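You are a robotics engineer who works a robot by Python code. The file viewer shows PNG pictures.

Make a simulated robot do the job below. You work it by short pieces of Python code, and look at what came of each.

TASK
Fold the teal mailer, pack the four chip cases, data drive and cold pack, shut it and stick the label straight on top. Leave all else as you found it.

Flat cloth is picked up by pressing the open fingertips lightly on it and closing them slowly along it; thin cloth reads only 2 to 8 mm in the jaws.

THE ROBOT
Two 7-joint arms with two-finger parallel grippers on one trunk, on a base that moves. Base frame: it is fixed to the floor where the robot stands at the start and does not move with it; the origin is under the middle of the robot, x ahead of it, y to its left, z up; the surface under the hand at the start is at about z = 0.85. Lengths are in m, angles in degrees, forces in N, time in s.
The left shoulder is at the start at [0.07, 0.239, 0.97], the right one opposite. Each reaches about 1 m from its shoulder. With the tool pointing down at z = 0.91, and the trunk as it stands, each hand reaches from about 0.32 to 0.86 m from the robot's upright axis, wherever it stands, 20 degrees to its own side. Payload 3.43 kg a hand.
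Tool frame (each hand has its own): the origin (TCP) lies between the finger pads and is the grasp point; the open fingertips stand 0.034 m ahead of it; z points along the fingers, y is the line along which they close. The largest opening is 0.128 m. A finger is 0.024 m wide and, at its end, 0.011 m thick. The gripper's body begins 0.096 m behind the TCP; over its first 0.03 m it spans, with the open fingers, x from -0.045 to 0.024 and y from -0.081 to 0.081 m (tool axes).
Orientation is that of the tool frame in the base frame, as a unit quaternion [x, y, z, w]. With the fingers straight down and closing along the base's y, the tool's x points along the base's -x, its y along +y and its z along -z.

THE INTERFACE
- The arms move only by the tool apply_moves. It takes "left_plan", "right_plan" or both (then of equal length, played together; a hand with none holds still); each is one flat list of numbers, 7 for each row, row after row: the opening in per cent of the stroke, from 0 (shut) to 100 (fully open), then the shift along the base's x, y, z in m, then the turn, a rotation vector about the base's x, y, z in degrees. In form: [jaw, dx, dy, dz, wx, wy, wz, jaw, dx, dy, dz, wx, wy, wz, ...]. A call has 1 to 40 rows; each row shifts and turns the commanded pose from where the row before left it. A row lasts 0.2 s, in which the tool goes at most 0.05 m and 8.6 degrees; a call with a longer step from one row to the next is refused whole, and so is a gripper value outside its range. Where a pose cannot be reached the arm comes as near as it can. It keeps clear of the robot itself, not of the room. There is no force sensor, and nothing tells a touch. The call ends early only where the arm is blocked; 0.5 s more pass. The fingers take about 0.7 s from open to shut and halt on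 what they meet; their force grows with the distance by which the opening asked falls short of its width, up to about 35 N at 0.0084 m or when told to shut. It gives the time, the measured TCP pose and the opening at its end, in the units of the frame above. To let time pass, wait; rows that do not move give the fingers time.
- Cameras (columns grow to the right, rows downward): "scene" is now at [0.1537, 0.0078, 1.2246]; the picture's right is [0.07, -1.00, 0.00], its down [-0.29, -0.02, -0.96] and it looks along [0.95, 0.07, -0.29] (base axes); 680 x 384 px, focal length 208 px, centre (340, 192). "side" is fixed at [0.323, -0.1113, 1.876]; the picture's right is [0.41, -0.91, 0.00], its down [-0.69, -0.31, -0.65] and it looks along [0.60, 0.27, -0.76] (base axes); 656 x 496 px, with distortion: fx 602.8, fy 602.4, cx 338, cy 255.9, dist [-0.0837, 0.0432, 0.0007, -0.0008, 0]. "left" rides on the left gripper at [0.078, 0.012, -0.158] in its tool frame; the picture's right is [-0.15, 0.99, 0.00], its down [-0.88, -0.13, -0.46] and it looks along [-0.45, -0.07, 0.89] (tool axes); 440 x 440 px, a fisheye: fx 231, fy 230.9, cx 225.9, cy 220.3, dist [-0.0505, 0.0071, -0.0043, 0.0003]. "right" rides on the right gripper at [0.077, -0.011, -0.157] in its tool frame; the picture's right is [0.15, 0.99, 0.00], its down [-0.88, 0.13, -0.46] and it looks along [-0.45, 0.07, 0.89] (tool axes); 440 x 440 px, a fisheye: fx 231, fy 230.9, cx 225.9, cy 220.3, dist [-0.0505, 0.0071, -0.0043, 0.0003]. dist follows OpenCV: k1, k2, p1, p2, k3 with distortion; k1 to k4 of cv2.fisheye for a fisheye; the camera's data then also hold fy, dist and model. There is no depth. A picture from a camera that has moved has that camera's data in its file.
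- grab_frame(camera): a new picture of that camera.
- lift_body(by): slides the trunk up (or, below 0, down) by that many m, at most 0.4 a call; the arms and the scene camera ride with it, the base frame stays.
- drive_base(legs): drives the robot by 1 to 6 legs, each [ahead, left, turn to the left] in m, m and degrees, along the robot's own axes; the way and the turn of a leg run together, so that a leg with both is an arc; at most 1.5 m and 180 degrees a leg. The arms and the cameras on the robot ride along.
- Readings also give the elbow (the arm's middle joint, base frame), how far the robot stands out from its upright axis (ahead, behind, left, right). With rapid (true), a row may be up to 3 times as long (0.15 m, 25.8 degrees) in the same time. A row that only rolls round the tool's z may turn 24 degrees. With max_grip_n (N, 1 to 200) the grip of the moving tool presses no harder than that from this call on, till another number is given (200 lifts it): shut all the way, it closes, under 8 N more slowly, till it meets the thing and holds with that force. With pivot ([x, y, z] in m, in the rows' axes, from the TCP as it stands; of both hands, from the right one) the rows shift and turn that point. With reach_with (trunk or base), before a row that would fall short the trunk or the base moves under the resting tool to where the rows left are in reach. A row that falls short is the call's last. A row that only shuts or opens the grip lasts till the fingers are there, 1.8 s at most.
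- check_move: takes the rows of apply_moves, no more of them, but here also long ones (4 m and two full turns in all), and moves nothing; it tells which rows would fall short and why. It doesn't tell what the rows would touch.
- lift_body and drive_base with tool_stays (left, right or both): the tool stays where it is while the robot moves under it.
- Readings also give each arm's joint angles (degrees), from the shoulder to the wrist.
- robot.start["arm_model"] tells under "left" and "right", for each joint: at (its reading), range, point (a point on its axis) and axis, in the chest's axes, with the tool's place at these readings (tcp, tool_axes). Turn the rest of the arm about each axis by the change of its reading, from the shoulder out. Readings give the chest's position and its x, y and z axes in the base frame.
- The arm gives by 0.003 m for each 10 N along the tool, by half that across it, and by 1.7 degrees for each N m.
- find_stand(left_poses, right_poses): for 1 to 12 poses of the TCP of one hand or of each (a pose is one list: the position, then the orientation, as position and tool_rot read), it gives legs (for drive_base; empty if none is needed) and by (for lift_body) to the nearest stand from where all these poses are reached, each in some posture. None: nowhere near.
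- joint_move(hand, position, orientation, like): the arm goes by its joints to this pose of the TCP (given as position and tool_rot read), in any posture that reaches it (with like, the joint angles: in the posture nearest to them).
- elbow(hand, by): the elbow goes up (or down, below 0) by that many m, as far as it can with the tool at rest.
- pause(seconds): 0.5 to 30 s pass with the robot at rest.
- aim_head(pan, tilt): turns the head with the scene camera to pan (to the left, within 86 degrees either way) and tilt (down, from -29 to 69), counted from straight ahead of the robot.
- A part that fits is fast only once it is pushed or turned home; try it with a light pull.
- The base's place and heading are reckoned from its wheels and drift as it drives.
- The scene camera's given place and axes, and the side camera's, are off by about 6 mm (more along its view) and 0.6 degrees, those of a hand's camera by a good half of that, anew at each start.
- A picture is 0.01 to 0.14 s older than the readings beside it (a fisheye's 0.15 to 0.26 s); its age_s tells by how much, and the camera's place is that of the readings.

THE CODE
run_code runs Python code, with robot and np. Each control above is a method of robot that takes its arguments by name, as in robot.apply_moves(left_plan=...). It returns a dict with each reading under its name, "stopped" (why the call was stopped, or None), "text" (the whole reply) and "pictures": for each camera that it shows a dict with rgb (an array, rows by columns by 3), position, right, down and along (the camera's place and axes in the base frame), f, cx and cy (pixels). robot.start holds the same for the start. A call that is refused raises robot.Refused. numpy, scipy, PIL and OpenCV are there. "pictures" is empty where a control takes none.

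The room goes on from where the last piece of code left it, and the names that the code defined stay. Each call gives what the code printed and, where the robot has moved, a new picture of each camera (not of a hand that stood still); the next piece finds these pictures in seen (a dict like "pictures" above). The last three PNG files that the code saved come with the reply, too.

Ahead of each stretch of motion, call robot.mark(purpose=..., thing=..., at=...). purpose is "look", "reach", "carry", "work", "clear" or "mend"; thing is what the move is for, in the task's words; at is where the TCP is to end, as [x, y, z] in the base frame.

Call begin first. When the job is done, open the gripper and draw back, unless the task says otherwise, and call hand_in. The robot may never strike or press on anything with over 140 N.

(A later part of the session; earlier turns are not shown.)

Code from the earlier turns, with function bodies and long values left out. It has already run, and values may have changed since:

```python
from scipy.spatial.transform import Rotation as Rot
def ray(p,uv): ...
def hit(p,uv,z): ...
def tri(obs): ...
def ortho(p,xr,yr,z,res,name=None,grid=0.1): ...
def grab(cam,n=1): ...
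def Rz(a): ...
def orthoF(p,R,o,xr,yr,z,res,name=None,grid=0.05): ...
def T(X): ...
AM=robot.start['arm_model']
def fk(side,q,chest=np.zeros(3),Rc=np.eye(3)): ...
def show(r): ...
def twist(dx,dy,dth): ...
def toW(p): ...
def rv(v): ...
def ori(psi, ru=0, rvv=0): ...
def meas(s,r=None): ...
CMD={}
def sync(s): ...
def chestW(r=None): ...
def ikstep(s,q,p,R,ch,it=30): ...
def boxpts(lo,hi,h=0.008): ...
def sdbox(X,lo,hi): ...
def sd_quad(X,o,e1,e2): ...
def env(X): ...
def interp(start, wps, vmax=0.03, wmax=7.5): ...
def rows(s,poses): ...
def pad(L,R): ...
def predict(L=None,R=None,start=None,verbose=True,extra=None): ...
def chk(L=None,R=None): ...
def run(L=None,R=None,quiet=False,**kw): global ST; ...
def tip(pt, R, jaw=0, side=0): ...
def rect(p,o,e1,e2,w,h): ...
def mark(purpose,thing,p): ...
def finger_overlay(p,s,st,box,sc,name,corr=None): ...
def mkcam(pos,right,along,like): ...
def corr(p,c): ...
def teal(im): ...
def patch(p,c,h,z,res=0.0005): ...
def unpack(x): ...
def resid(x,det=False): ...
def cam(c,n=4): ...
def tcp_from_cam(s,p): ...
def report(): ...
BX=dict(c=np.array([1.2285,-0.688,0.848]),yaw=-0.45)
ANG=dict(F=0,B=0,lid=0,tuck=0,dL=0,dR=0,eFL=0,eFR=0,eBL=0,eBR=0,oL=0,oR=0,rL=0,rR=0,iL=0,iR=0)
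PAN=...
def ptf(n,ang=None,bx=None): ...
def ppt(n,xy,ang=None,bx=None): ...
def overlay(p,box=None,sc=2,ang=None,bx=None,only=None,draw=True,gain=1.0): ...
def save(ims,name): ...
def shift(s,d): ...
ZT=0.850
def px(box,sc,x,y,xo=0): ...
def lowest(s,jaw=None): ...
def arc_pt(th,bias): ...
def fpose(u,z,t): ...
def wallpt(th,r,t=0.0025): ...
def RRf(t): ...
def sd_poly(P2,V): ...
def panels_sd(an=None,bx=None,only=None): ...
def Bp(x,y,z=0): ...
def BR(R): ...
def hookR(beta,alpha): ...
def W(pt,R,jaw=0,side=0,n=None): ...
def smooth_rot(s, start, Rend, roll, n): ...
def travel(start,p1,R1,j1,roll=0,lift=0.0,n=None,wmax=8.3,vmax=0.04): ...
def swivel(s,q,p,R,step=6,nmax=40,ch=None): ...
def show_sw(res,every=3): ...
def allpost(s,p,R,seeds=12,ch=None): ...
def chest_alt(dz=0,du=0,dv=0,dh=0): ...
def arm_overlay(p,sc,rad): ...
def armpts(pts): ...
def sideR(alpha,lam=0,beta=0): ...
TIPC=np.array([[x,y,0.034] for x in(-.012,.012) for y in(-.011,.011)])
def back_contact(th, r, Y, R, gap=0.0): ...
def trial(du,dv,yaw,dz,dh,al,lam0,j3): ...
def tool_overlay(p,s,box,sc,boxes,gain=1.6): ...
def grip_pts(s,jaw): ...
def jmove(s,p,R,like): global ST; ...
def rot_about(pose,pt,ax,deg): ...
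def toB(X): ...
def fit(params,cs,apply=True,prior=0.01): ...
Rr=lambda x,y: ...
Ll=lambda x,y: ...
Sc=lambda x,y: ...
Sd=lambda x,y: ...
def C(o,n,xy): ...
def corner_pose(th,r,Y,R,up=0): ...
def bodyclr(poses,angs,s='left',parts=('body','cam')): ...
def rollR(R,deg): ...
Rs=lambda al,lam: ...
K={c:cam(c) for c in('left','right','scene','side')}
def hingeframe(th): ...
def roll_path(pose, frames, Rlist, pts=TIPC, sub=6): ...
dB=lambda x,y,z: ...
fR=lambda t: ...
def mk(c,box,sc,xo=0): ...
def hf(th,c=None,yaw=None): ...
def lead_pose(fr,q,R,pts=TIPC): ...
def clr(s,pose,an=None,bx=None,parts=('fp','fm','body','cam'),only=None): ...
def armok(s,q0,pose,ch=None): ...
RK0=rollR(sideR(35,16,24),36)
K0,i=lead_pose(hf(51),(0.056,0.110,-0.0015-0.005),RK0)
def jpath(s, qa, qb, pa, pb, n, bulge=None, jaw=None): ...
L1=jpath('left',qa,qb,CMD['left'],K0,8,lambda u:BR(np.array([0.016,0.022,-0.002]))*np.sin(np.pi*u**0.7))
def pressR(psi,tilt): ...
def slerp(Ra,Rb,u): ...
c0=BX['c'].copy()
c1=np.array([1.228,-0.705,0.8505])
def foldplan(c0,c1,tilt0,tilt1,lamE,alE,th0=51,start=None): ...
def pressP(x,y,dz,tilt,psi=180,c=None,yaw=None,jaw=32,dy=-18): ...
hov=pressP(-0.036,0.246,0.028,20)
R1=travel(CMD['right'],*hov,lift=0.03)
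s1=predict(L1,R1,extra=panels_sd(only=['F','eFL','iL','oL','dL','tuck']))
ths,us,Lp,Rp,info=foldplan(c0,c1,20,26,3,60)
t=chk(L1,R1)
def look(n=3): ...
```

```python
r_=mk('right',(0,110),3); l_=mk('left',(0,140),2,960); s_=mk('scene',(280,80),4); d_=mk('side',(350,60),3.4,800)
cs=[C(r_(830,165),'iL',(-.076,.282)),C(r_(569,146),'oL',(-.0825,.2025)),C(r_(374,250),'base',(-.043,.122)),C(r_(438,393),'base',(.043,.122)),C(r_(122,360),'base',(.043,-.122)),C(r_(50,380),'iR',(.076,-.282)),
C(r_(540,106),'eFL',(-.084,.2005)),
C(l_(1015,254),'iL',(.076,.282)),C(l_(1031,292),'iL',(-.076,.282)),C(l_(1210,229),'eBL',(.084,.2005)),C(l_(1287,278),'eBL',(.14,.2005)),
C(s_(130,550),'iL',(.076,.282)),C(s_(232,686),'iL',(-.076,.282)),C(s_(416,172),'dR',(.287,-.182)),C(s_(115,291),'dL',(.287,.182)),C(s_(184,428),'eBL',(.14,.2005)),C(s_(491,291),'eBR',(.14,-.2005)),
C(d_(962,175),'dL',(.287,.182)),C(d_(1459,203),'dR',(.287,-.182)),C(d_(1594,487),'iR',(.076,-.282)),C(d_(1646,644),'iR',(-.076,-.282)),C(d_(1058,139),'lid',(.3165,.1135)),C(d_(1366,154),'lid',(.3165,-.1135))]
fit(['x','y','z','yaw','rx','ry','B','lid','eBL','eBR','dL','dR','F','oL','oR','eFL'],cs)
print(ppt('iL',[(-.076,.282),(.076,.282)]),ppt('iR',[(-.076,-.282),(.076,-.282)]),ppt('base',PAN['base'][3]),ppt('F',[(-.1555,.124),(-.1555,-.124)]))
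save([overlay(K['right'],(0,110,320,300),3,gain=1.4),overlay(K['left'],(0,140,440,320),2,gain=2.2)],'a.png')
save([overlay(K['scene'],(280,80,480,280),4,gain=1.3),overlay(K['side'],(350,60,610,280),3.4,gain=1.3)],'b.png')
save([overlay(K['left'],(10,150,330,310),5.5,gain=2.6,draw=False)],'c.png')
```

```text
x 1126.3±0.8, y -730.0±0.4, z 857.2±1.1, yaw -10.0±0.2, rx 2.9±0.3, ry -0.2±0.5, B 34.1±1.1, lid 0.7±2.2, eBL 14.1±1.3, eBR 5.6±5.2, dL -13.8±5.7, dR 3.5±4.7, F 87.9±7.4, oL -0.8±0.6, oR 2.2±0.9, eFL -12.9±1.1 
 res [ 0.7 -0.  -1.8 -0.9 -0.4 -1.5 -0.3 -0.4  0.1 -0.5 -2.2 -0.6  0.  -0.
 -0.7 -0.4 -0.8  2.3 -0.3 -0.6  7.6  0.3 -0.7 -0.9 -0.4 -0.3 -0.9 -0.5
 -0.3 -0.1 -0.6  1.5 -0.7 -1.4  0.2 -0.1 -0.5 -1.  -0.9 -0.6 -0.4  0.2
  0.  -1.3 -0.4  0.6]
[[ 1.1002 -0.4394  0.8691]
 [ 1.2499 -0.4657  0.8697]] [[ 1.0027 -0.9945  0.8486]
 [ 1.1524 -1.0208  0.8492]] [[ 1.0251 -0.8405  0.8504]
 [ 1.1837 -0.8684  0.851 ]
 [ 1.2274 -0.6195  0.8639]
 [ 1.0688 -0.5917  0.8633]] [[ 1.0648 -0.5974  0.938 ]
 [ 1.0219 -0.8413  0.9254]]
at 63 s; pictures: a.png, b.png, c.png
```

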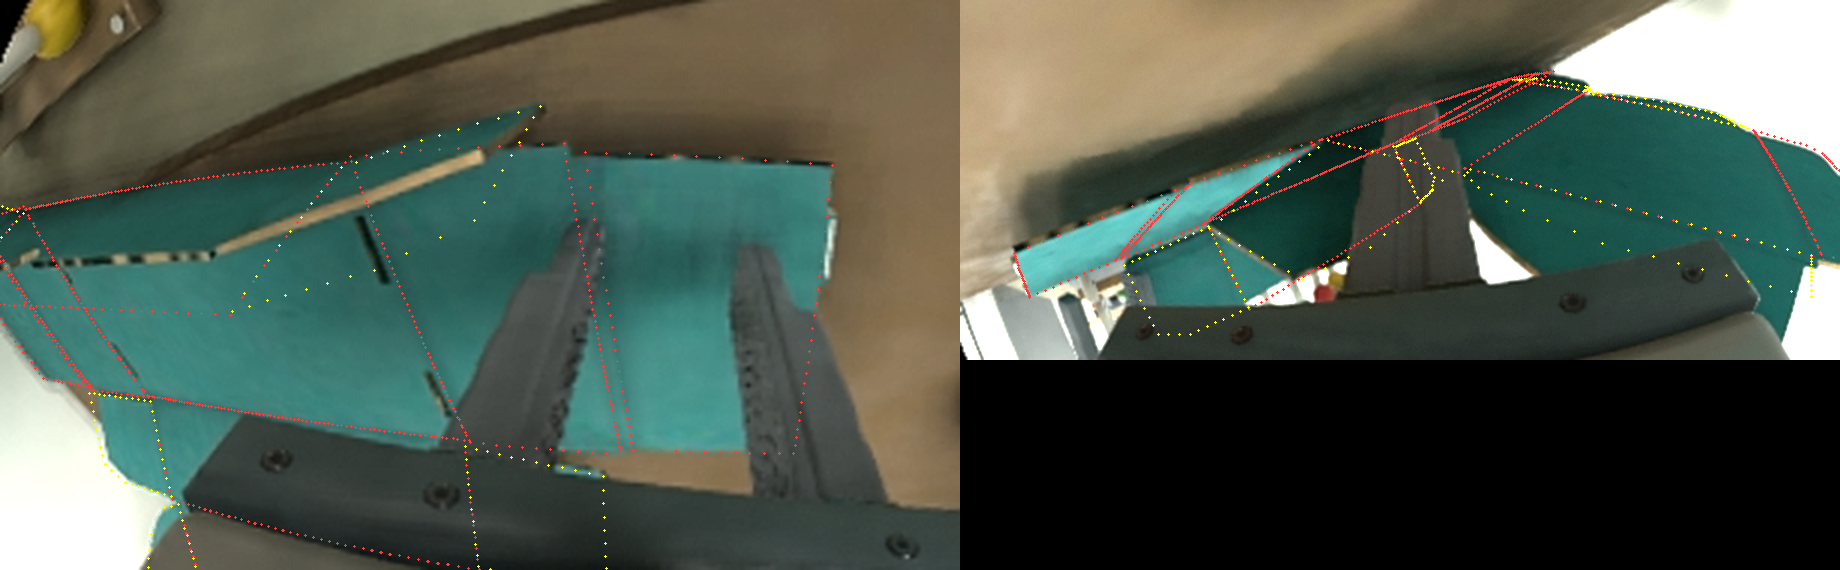

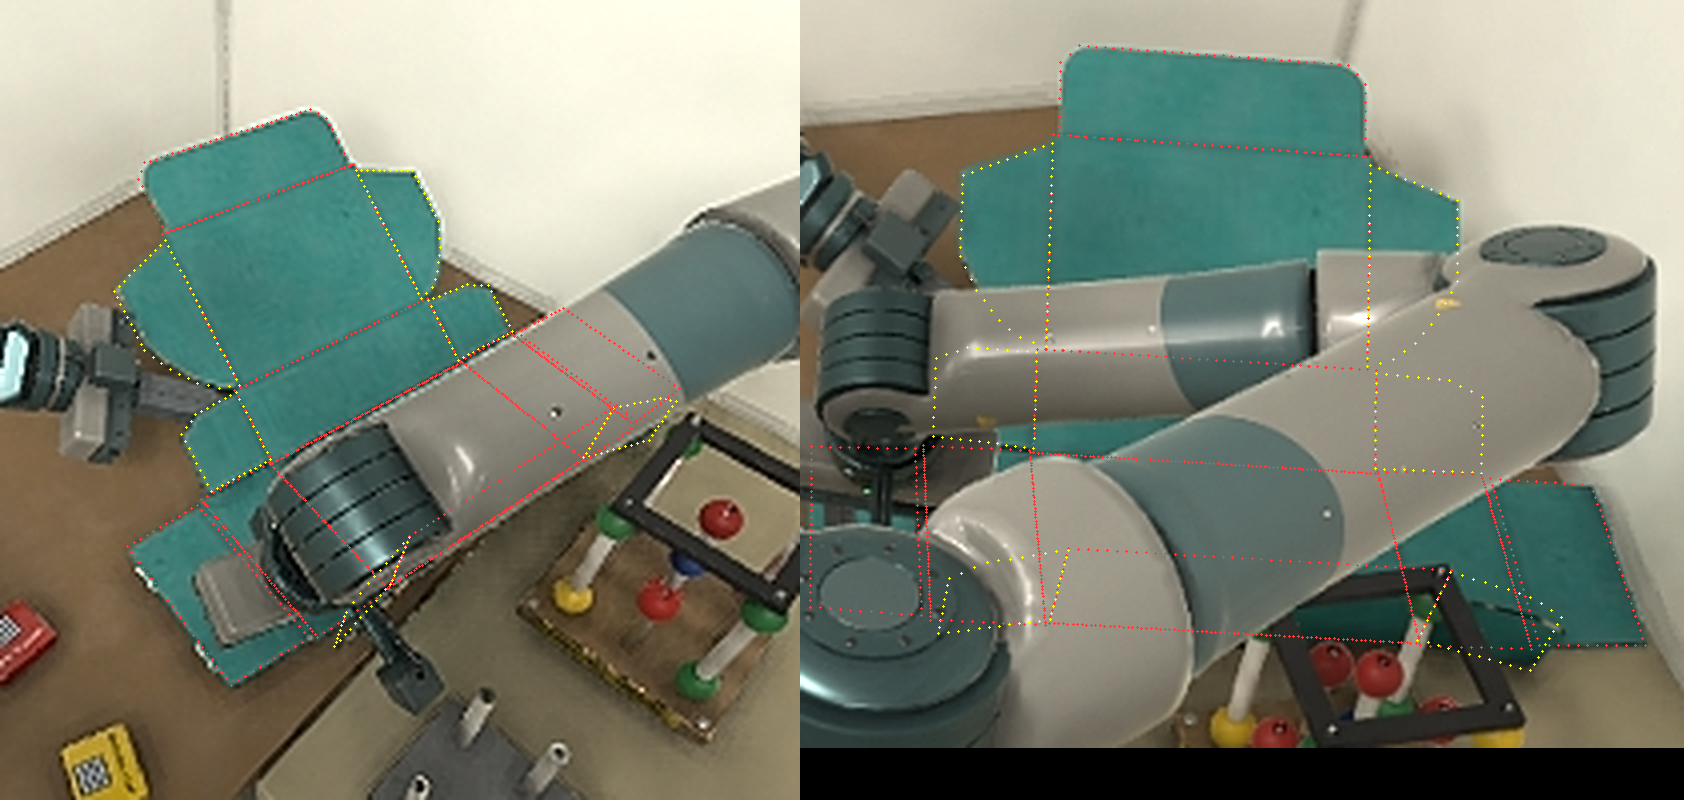

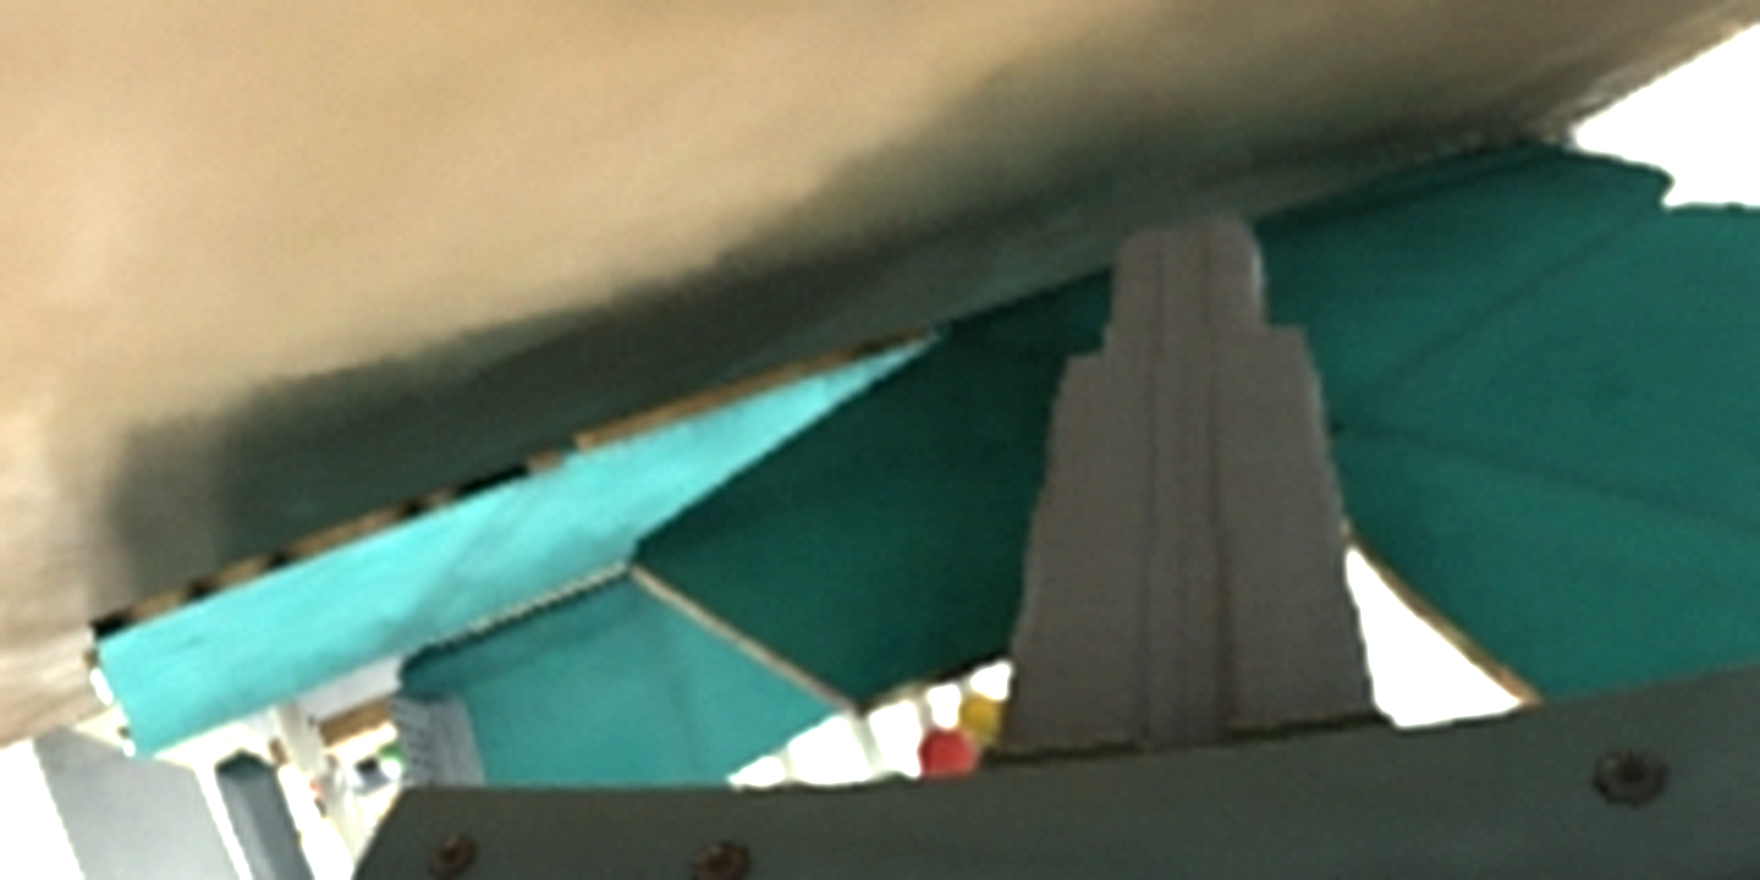

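```python
ANG['F']=72
pl,Rl_=meas('left'); 
R_,t_=ptf('B'); print('corners r,Y,n',(((TIPC@Rl_.T+pl)-t_)@R_-[0.0805,0,0]).round(4))
print({k:round(float(v),4) for k,v in clr('left',(pl,Rl_,0),only=['B','eBL','dL','lid']).items()})
BX.update(rx=0,ry=0,tilt=np.eye(3)); BX['c']=np.array([1.1263,-0.730,0.8505]); ANG.update(oL=0,oR=0,dL=-6,dR=0,eBR=0)
for th in (40,43,46,49,52):
    o,A=hf(th); Q=(TIPC@Rl_.T+pl-o)@A; print(th,Q[np.argmax(Q[:,2])].round(4),{k:round(float(v),4) for k,v in clr('left',(pl,Rl_,0),dict(B=th),only=['B','eBL','dL','lid']).items()})
```

```text
corners r,Y,n [[ 0.0406  0.1192  0.0031]
 [ 0.0589  0.1076 -0.0007]
 [ 0.0388  0.1241 -0.0203]
 [ 0.0571  0.1125 -0.0242]]
{'B': -0.0015, 'eBL': -0.0014, 'dL': 0.0001, 'lid': 0.0074}
40 [0.0491 0.1177 0.0091] {'B': -0.0012, 'eBL': -0.0011, 'dL': -0.001, 'lid': 0.0019}
43 [0.0495 0.1177 0.0065] {'B': -0.0014, 'eBL': -0.0014, 'dL': -0.0008, 'lid': 0.0003}
46 [0.0498 0.1177 0.0039] {'B': -0.0014, 'eBL': -0.0013, 'dL': -0.0013, 'lid': 0.0022}
49 [0.0499 0.1177 0.0013] {'B': -0.0007, 'eBL': -0.0012, 'dL': 0.0014, 'lid': 0.006}
52 [ 0.0499  0.1177 -0.0013] {'B': -0.0002, 'eBL': 0.0007, 'dL': 0.0055, 'lid': 0.0094}
at 63 s; pictures: none, as the robot has not moved
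```

```python
c0=BX['c'].copy(); y0=BX['yaw']; c1=np.array([1.230,-0.705,0.8505]); y1=-2.0
def sideW(al,lam,beta,ro,yaw): return rollR(Rz(np.radians(yaw))@rv([0,lam,0])@rv([0,0,-beta])@ori(90,-(90-al),0),ro)
RK1=sideW(42,8,6,32,y1)
ths=[56,61,67,73,79,85,90]; n1=7
us=[k/n1 for k in range(1,n1+1)]; us=[u*u*(3-2*u)*0.5+u*0.5 for u in us]
Lp=[];Rp=[]
for k,(t,u) in enumerate(zip(ths,us)):
    c=c0+(c1-c0)*u; yw=y0+(y1-y0)*u; w=min(1,(k+1)/5)
    R=slerp(CMD['left'][1],RK1,((k+1)/n1)**1.5)
    ps,i=lead_pose(hf(t,c,yw),(0.048+0.011*w,0.118-0.016*w,-0.0015+0.001),R); Lp.append(ps)
    Rp.append(pressP(-0.036,0.246,-0.008,20+6*u,c=c,yaw=yw))
    print(t,i,{k:round(float(v),4) for k,v in clr('left',ps,dict(B=t,eBL=10),dict(BX,c=c,yaw=yw),only=['eBL','dL','lid']).items()})
Ra=[pressP(-0.036,0.246,0.020,20),pressP(-0.036,0.246,0.008,20),pressP(-0.036,0.246,-0.003,20),pressP(-0.036,0.246,-0.008,20)]
print(toB(CMD['right'][0]),toB(Ra[0][0]))
La=[CMD['left']]*4
s1=predict(La+Lp,Ra+Rp)
for al,lam,ro in ((58,3,22),(58,0,36),(50,0,45),(60,-5,45),(55,0,55)):
    RK2=sideW(al,lam,0,ro,y1); th2=[90,97,104,111,118,125,132,139,146,153,159,164,168]
    L2,info=roll_path(Lp[-1],[hf(t,c1,y1) for t in th2],[slerp(RK1,RK2,k/12) for k in range(1,13)])
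    print((al,lam,ro),info[-1],[t for t,i in zip(th2[1:],info) if i[0]<0.055][:1]); _=predict(L2,[Rp[-1]],start=s1)
```

```text
56 0 {'eBL': -0.0004, 'dL': 0.0063, 'lid': 0.009}
61 0 {'eBL': 0.0004, 'dL': 0.0063, 'lid': 0.0088}
67 0 {'eBL': 0.0017, 'dL': 0.0055, 'lid': 0.0081}
73 0 {'eBL': 0.0023, 'dL': 0.0038, 'lid': 0.0066}
79 0 {'eBL': 0.0042, 'dL': 0.0012, 'lid': 0.0038}
85 0 {'eBL': 0.0047, 'dL': 0.0004, 'lid': 0.0039}
90 0 {'eBL': 0.005, 'dL': -0.0005, 'lid': 0.0035}
[-0.0598  0.2337  0.0656] [-0.0363  0.2461  0.0576]
rows 11 close: {'lbody:table': (0.023, 3), 'r:pegs': (0.053, 5)}
  left q [  96.   31. -131.   99. -143.    4. -146.] elbow [ 1.439 -0.147  1.289] ikerr 0.0001
  right q [  82.   12. -113.  120. -137.   75.  -83.] elbow [ 0.96  -0.709  1.199] ikerr 0.0001
(58, 3, 22) [ 0.0405  0.1172 -0.0005] [132]
rows 12 close: {'hands': (0.044, 11)}
  left q [ 101.   18. -136.  102. -126.   21. -137.] elbow [ 1.4   -0.236  1.328] ikerr 0.0
  right q [  82.   12. -113.  120. -137.   75.  -83.] elbow [ 0.96  -0.709  1.199] ikerr 0.0
(58, 0, 36) [ 0.04    0.1167 -0.0005] [139]
rows 12 close: {'hands': (0.031, 11)}
  left q [ 102.   16. -138.  104. -134.   23. -143.] elbow [ 1.391 -0.249  1.337] ikerr 0.0
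  right q [  82.   12. -113.  120. -137.   75.  -83.] elbow [ 0.96  -0.709  1.199] ikerr 0.0
(50, 0, 45) [ 0.0387  0.1148 -0.0005] [139]
rows 12 close: {'hands': (0.022, 11), 'rhand-larm': (0.059, 11)}
  left q [  95.   24. -130.  107. -150.   29. -148.] elbow [ 1.42  -0.202  1.283] ikerr 0.0
  right q [  82.   12. -113.  120. -137.   75.  -83.] elbow [ 0.96  -0.709  1.199] ikerr 0.0
(60, -5, 45) [ 0.0397  0.1163 -0.0005] [153]
rows 12 close: {'hands': (0.018, 11), 'rhand-larm': (0.058, 11)}
  left q [ 105.   11. -141.  105. -136.   27. -146.] elbow [ 1.37  -0.275  1.354] ikerr 0.0
  right q [  82.   12. -113.  120. -137.   75.  -83.] elbow [ 0.96  -0.709  1.199] ikerr 0.0
(55, 0, 55) [ 0.0382  0.1139 -0.0005] [153]
rows 12 close: {'hands': (0.027, 11)}
  left q [ 102.   16. -139.  105. -145.   23. -151.] elbow [ 1.392 -0.247  1.334] ikerr 0.0
  right q [  82.   12. -113.  120. -137.   75.  -83.] elbow [ 0.96  -0.709  1.199] ikerr 0.0
at 63 s; pictures: none, as the robot has not moved
```

```python
RK1=sideW(41,11,9,30,y1)
Lp=[]
for k,(t,u) in enumerate(zip(ths,us)):
    c=c0+(c1-c0)*u; yw=y0+(y1-y0)*u; w=min(1,(k+1)/5)
    ps,i=lead_pose(hf(t,c,yw),(0.048+0.010*w,0.118-0.015*w,-0.0005),slerp(CMD['left'][1],RK1,((k+1)/n1)**1.5)); Lp.append(ps)
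print({k:round(float(v),4) for k,v in clr('left',ps,dict(B=t,eBL=10),dict(BX,c=c,yaw=yw),only=['eBL','dL','lid']).items()})
s1=predict(La+Lp,Ra+Rp)
t=chk(La+Lp,Ra+Rp)
if 'every row' in t:
    mark('work','teal mailer: back wall',Lp[-1][0]); run(La+Lp,Ra+Rp)
    BX['c']=c1.copy(); BX['yaw']=y1; ANG.update(B=88,eBL=10)
    look()
    save([overlay(K['right'],(0,110,320,300),3,gain=1.4),overlay(K['left'],(0,100,440,320),2,gain=2.0)],'a.png')
    save([overlay(K['scene'],(260,60,460,260),4,gain=1.3),overlay(K['side'],(330,10,590,230),3.4,gain=1.3)],'b.png')
```

```text
{'eBL': 0.0058, 'dL': 0.0029, 'lid': 0.006}
rows 11 close: {'lbody:table': (0.023, 3), 'r:pegs': (0.053, 5)}
  left q [  96.   31. -134.   95. -143.   -4. -144.] elbow [ 1.438 -0.151  1.289] ikerr 0.0
  right q [  82.   12. -113.  120. -137.   75.  -83.] elbow [ 0.96  -0.709  1.199] ikerr 0.0001
check: every row is in reach
t 65.5
  left p [ 1.339  -0.5805  0.9244] dev [ 0.5 -0.9  1.4] cam [1.6 1.3 1.1] deg [ 0.2 -0.   0.1] open 0.0 q [  96   31 -134   96 -144   -4 -143] el [ 1.44 -0.15  1.29]
  right p [ 1.1969 -0.4564  0.8895] dev [-1.8  0.1  9.7] cam [-2.8  0.6  7.2] deg [-0.   0.2 -0.2] open 0.0405 q [  83   12 -112  121 -136   76  -83] el [ 0.96 -0.71  1.21]
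at 65 s; pictures: scene, right, left, side, a.png, b.png
```

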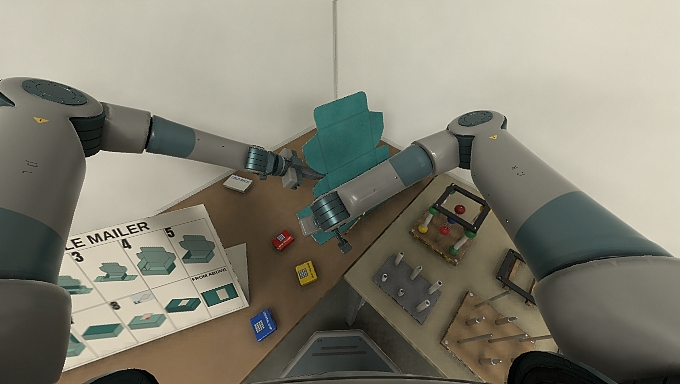

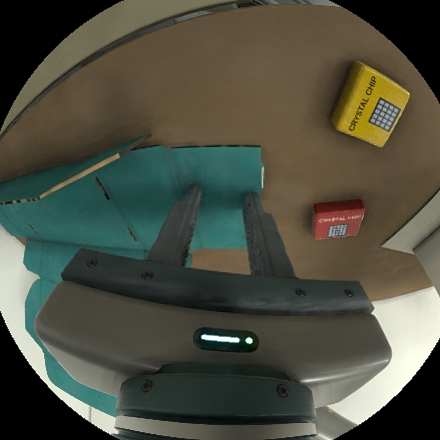

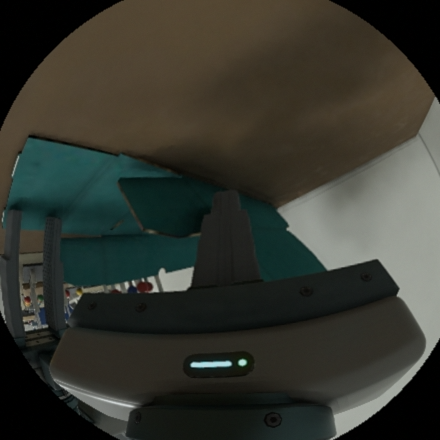

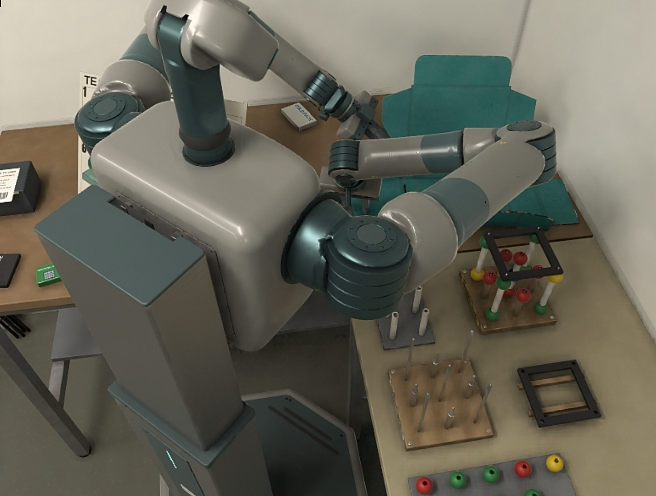

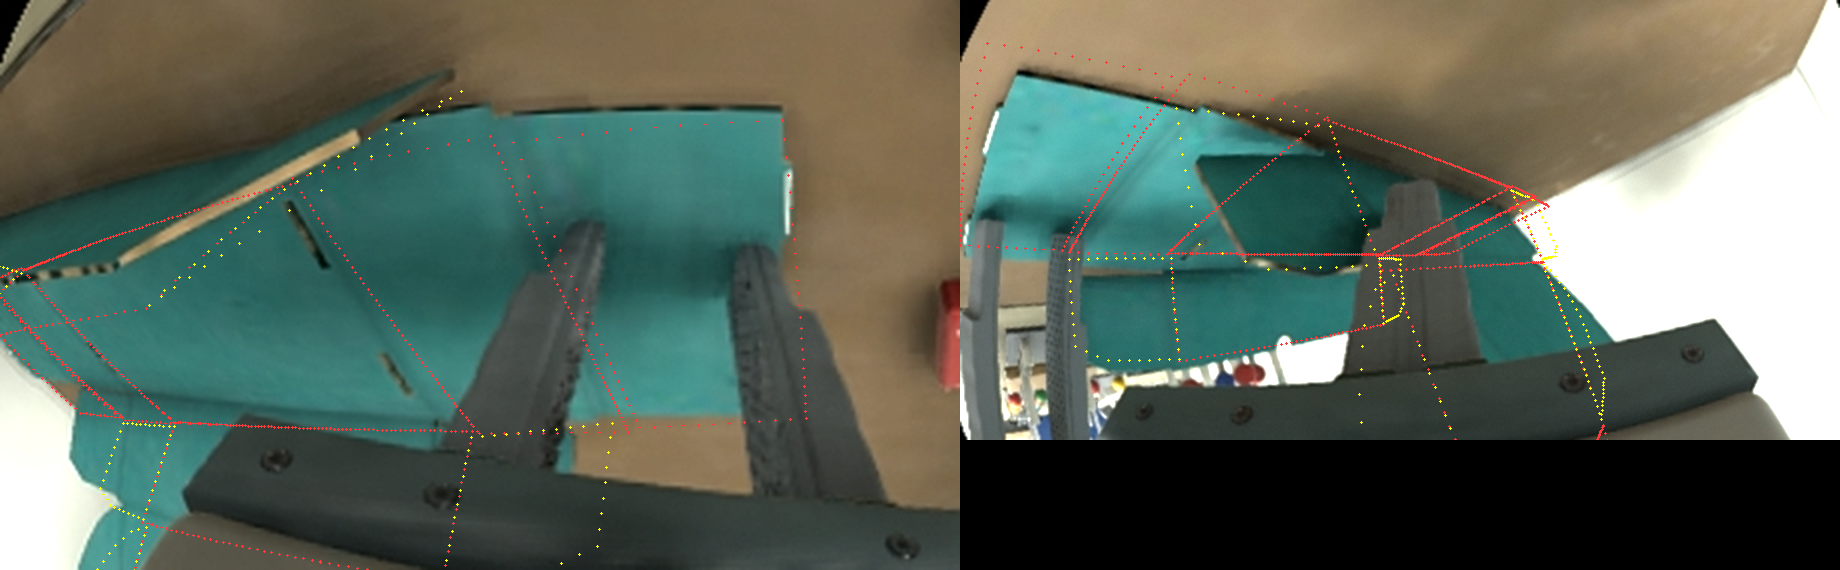

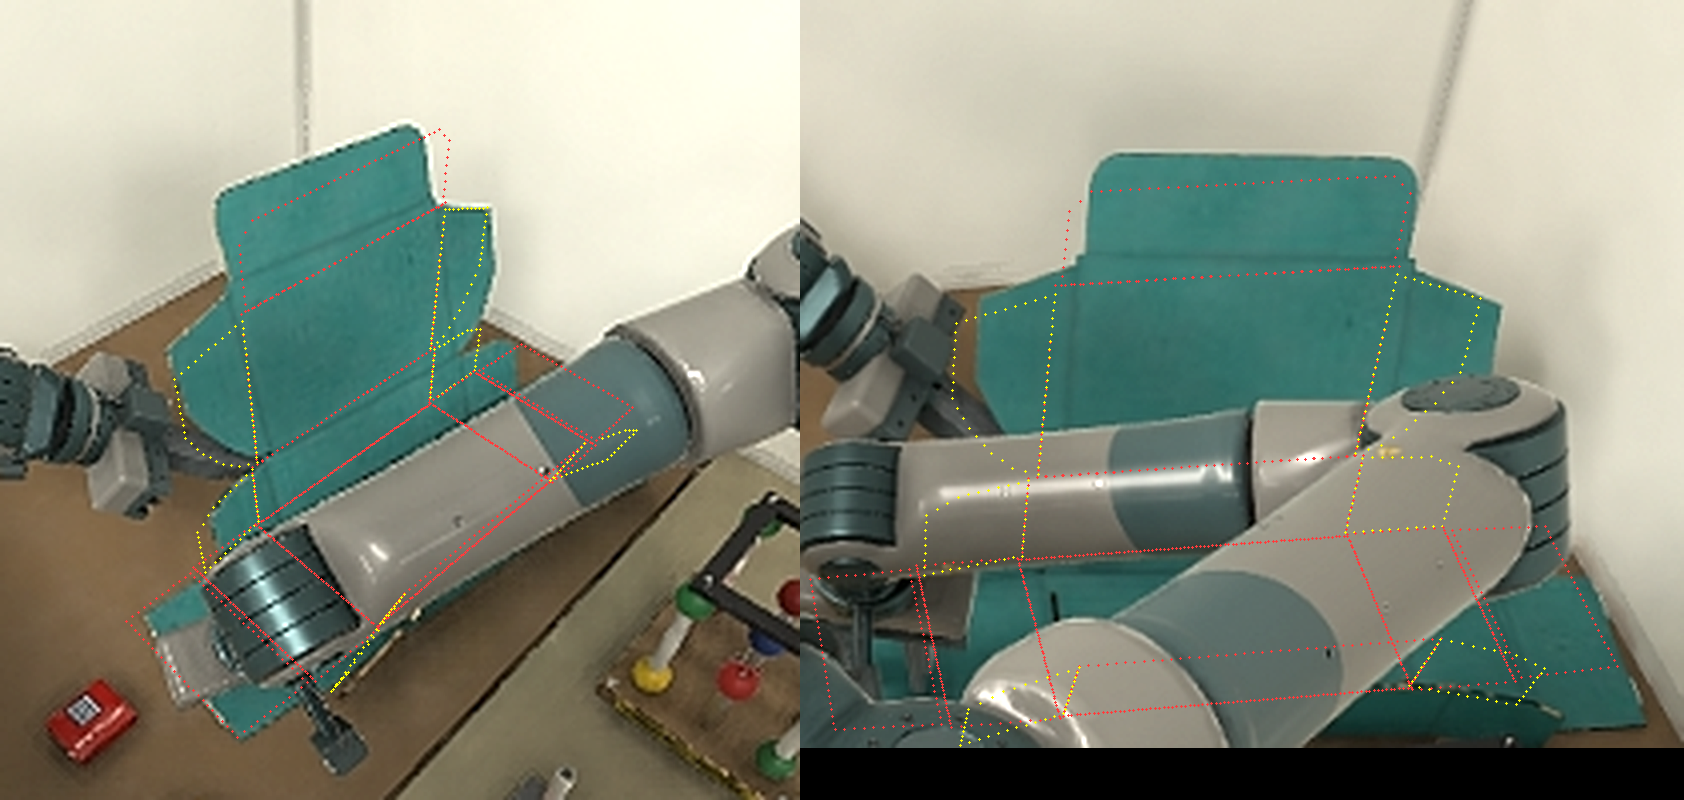

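```python
r_=mk('right',(0,110),3); l_=mk('left',(0,100),2,960); s_=mk('scene',(260,60),4); d_=mk('side',(330,10),3.4,800)
cs=[C(r_(782,108),'iL',(-.076,.282)),C(r_(491,105),'oL',(-.0825,.2025)),C(r_(308,234),'base',(-.043,.122)),C(r_(397,373),'base',(.043,.122)),C(r_(93,350),'base',(.043,-.122)),
C(r_(452,72),'eFL',(-.084,.2005)),C(r_(358,135),'eFL',(-.14,.2005)),C(r_(118,264),'F',(-.1555,.124)),C(r_(571,432),'eBL',(.084,.2005)),
C(l_(1018,72),'iL',(.076,.282)),C(l_(1200,106),'oL',(.0825,.2025)),C(l_(1196,160),'eBL',(.084,.2005)),C(l_(1244,260),'eBL',(.14,.2005)),
C(s_(142,616),'iL',(.076,.282)),C(s_(241,741),'iL',(-.076,.282)),C(s_(493,207),'dR',(.287,-.182)),C(s_(166,351),'dL',(.287,.182)),C(s_(512,341),'eBR',(.14,-.2005)),
C(d_(979,297),'dL',(.287,.182)),C(d_(1502,306),'dR',(.287,-.182)),C(d_(1582,573),'iR',(.076,-.282)),C(d_(1645,724),'iR',(-.076,-.282)),C(d_(1085,255),'lid',(.3165,.1135)),C(d_(1410,258),'lid',(.3165,-.1135)),C(d_(1055,606),'base',(.043,.122))]
fit(['x','y','z','yaw','rx','B','lid','eBL','eBR','dL','dR','F','oL','eFL'],cs)
pl,Rl_=meas('left'); R_,t_=ptf('B'); print('corners r,Y,n',(((TIPC@Rl_.T+pl)-t_)@R_-[0.0805,0,0]).round(4))
pr,Rr_=meas('right'); print([toB(pr+Rr_@[0.012,g*0.026,0.034]).round(4) for g in(-1,1)])
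```

```text
x 1198.5±0.8, y -708.3±0.5, z 853.3±0.8, yaw -7.6±0.2, rx 0.4±0.2, B 67.7±0.9, lid 7.5±1.9, eBL 14.8±0.8, eBR 2.7±3.9, dL -1.6±4.1, dR 3.7±4.3, F 70.7±0.6, oL -1.2±0.5, eFL -11.0±0.5 
 res [ 1.9  1.1 -3.   0.8 -0.9 -1.2 -0.6 -0.5  0.8  1.7  2.  -0.9 -3.8  1.
 -4.9 -0.1 -0.9 -1.8 -1.  -5.5  0.7 -0.  -4.8 -0.5  0.6 -0.2 -0.2 -0.4
 -0.6 -0.2  0.7 -0.1  0.2 -0.1  0.1 -0.4 -0.8 -0.1 -0.2 -0.7  1.   1.1
 -1.   0.4 -1.7  0.3 -0.1  0.3 -1.2  0.4]
corners r,Y,n [[ 0.0597  0.1174  0.0012]
 [ 0.0717  0.1092 -0.0153]
 [ 0.0466  0.1299 -0.0144]
 [ 0.0586  0.1218 -0.031 ]]
[array([-0.0366,  0.2232,  0.0004]), array([-0.0253,  0.274 ,  0.0003])]
at 65 s; pictures: none, as the robot has not moved
```

```python
BX.update(rx=0,ry=0,tilt=np.eye(3)); BX['c'][2]=0.8505; ANG.update(oL=0)
c0=BX['c'].copy(); y0=BX['yaw']
def carry(pose,ca,ya,cb,yb):
    Q=Rz(np.radians(yb-ya)); return (cb+Q@(pose[0]-ca),Q@pose[1],pose[2])
y1=-5.0; hold=Bp(-0.03,0.248); c1=hold+[0.032,0.004,0]-Rz(np.radians(y1))@[-0.03,0.248,0]; print(c1)
o,A=hf(70); print(((TIPC@CMD['left'][1].T+CMD['left'][0]-o)@A).round(4))
pr=(CMD['right'][0]+[0,0,-0.007],CMD['right'][1],CMD['right'][2])
ths=[71,71,72,74,77,81,87,94,101,108,115,122,129,135,139]; us=[0,0,.15,.45,.8,1]+[1]*9
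fr=[hf(t,c0+(c1-c0)*u,y0+(y1-y0)*u) for t,u in zip(ths,us)]
RK2=sideW(56,0,0,42,y1); Ra_=CMD['left'][1]; Rm=sideW(41,11,9,30,y1)
Rl=[slerp(Ra_,Rm,u) if t<=87 else slerp(Rm,RK2,(t-87)/(168-87)) for t,u in zip(ths[1:],us[1:])]
Lp,info=roll_path(CMD['left'],fr,Rl)
Rp=[carry(pr,c0,y0,c0+(c1-c0)*u,y0+(y1-y0)*u) for u in us[1:]]
print(info[0],info[-1])
for t,u,lp in list(zip(ths[1:],us[1:],Lp))[::2]: print(t,{k:round(float(v),4) for k,v in clr('left',lp,dict(B=t,lid=2,eBL=12 if t<110 else 0),dict(BX,c=c0+(c1-c0)*u,yaw=y0+(y1-y0)*u),only=['eBL','dL','lid']).items()})
s1=predict(Lp,Rp)
t=chk(Lp,Rp)
if 'every row' in t:
    mark('work','teal mailer: back wall',Lp[-1][0]); run(Lp,Rp)
    BX['c']=c1.copy(); BX['yaw']=y1; ANG.update(B=135,eBL=0,lid=2)
    look()
    save([overlay(K['right'],(0,110,320,300),3,gain=1.4),overlay(K['left'],(0,60,440,320),2,gain=2.0)],'a.png')
    save([overlay(K['scene'],(260,80,460,280),4,gain=1.3),overlay(K['side'],(330,50,590,270),3.4,gain=1.3)],'b.png')
```

```text
[ 1.2418 -0.7042  0.8505]
[[ 0.0616  0.1178  0.0002]
 [ 0.0729  0.1096 -0.0168]
 [ 0.0479  0.1304 -0.0149]
 [ 0.0592  0.1222 -0.032 ]]
[ 0.0616  0.1178 -0.0009] [ 0.042   0.1317 -0.0009]
71 {'eBL': -0.0006, 'dL': 0.0021, 'lid': 0.0079}
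74 {'eBL': 0.0001, 'dL': 0.0038, 'lid': 0.0081}
81 {'eBL': 0.0011, 'dL': 0.0056, 'lid': 0.0091}
94 {'eBL': 0.0017, 'dL': 0.0083, 'lid': 0.0104}
108 {'eBL': 0.0023, 'dL': 0.0111, 'lid': 0.0107}
122 {'eBL': 0.0011, 'dL': 0.0128, 'lid': 0.0111}
135 {'eBL': -0.0004, 'dL': 0.0139, 'lid': 0.0116}
rows 14 close: {'hands': (0.038, 13)}
  left q [ 103.   23. -141.  102. -145.    9. -142.] elbow [ 1.413 -0.197  1.339] ikerr 0.0001
  right q [  82.   10. -112.  114. -135.   71.  -89.] elbow [ 0.97  -0.696  1.199] ikerr 0.0001
check: every row is in reach
t 69.0
  left p [ 1.3096 -0.5676  0.9179] dev [1.8 1.3 2.8] cam [1.7 2.  2.1] deg [ 0.2 -0.2  0.1] open 0.0 q [ 104   23 -141  103 -145    9 -142] el [ 1.42 -0.19  1.34]
  right p [ 1.2278 -0.4501  0.888 ] dev [-2.9  2.6 15.2] cam [-2.6  2.5 14.5] deg [ 0.2  0.4 -0.3] open 0.0406 q [  83   10 -111  116 -133   72  -88] el [ 0.97 -0.7   1.21]
at 69 s; pictures: scene, right, left, side, a.png, b.png
```

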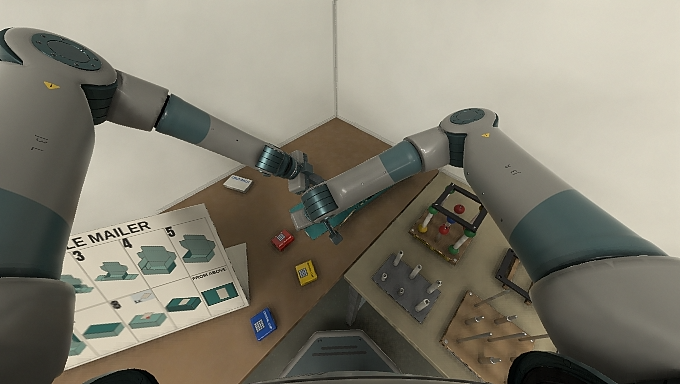

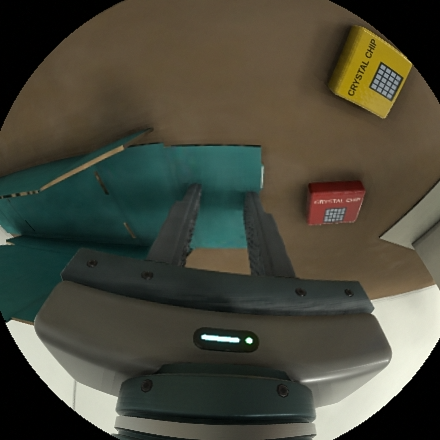

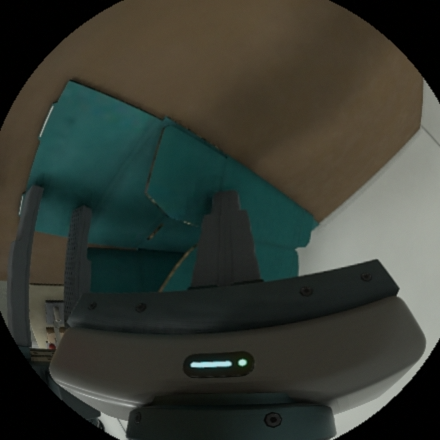

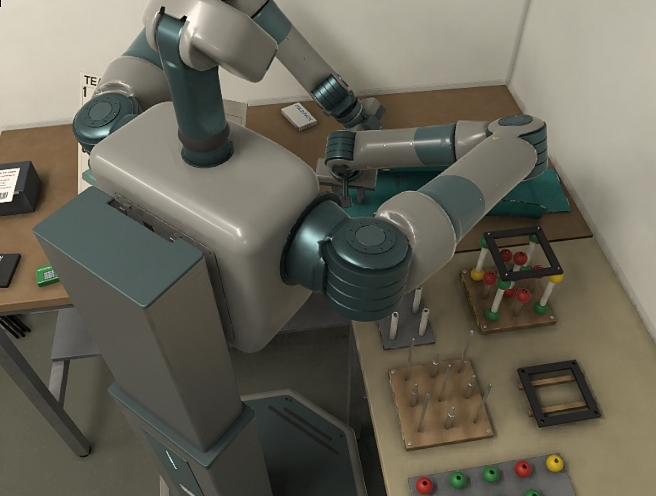

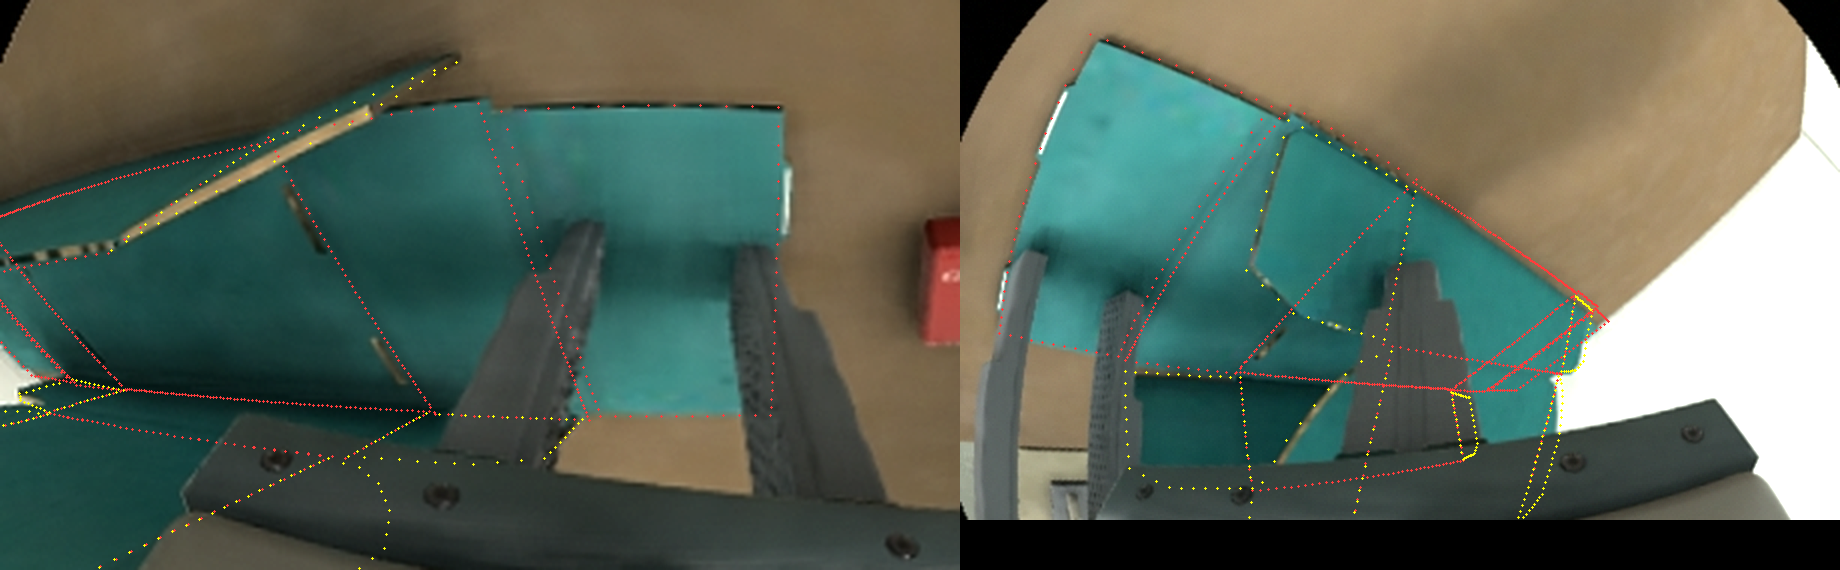

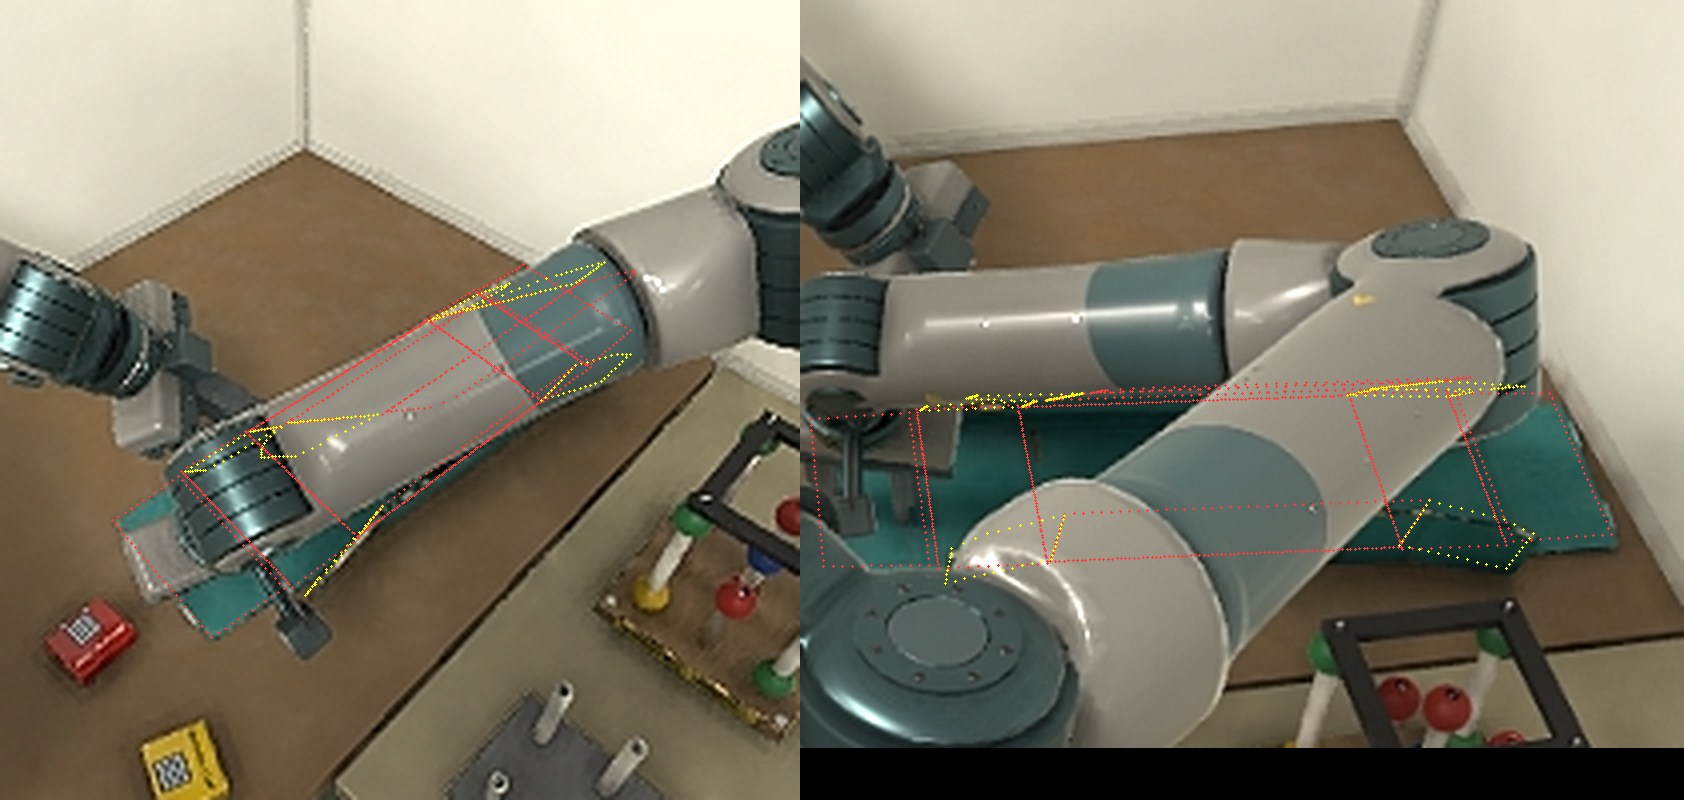

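```python
BX['c']=np.array([1.2395,-0.7015,0.8505]); BX['yaw']=-5.2; y1=-5.0
ths=[139,145,151,157,163,168,172]
RK2=sideW(57,2,0,32,y1)
Lp,info=roll_path(CMD['left'],[hf(t,c1,y1) for t in ths],[slerp(CMD['left'][1],RK2,k/6) for k in range(1,7)])
print(info[-1]); s1=predict(Lp,None)
print(min((v@Lp[-1][1].T+Lp[-1][0])[:,2].min() for v in grip_pts('left',0).values())-ZT)
mark('work','teal mailer: back wall',Lp[-1][0]); run(Lp,None)
ANG.update(B=166,lid=-10); look()
save([overlay(K['right'],(0,110,320,300),3,gain=1.4),overlay(K['left'],(0,60,440,320),2,gain=2.0)],'a.png')
save([overlay(K['scene'],(260,110,460,280),4,gain=1.3),overlay(K['side'],(330,100,590,270),3.4,gain=1.3)],'b.png')
```

```text
[ 0.042   0.1317 -0.0009]
rows 6 close: {'hands': (0.022, 5)}
  left q [ 104.   16. -144.  102. -137.   13. -137.] elbow [ 1.389 -0.239  1.35 ] ikerr 0.0
0.007202716589285063
t 70.6
  left p [ 1.3023 -0.5695  0.912 ] dev [ 5.6  2.2 17.7] cam [ 5.   3.8 15.8] deg [-1.  -0.6 -0.1] open 0.0 q [ 105   19 -141  103 -133   16 -144] el [ 1.41 -0.22  1.35]
  right p [ 1.2278 -0.4501  0.888 ] dev [-2.9  2.6 15.2] cam [-2.4  1.6 13.7] deg [-0.1  0.3 -0.3] open 0.0406 q [  84    9 -112  115 -133   71  -88] el [ 0.97 -0.7   1.21]
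at 72 s; pictures: scene, left, side, a.png, b.png
```

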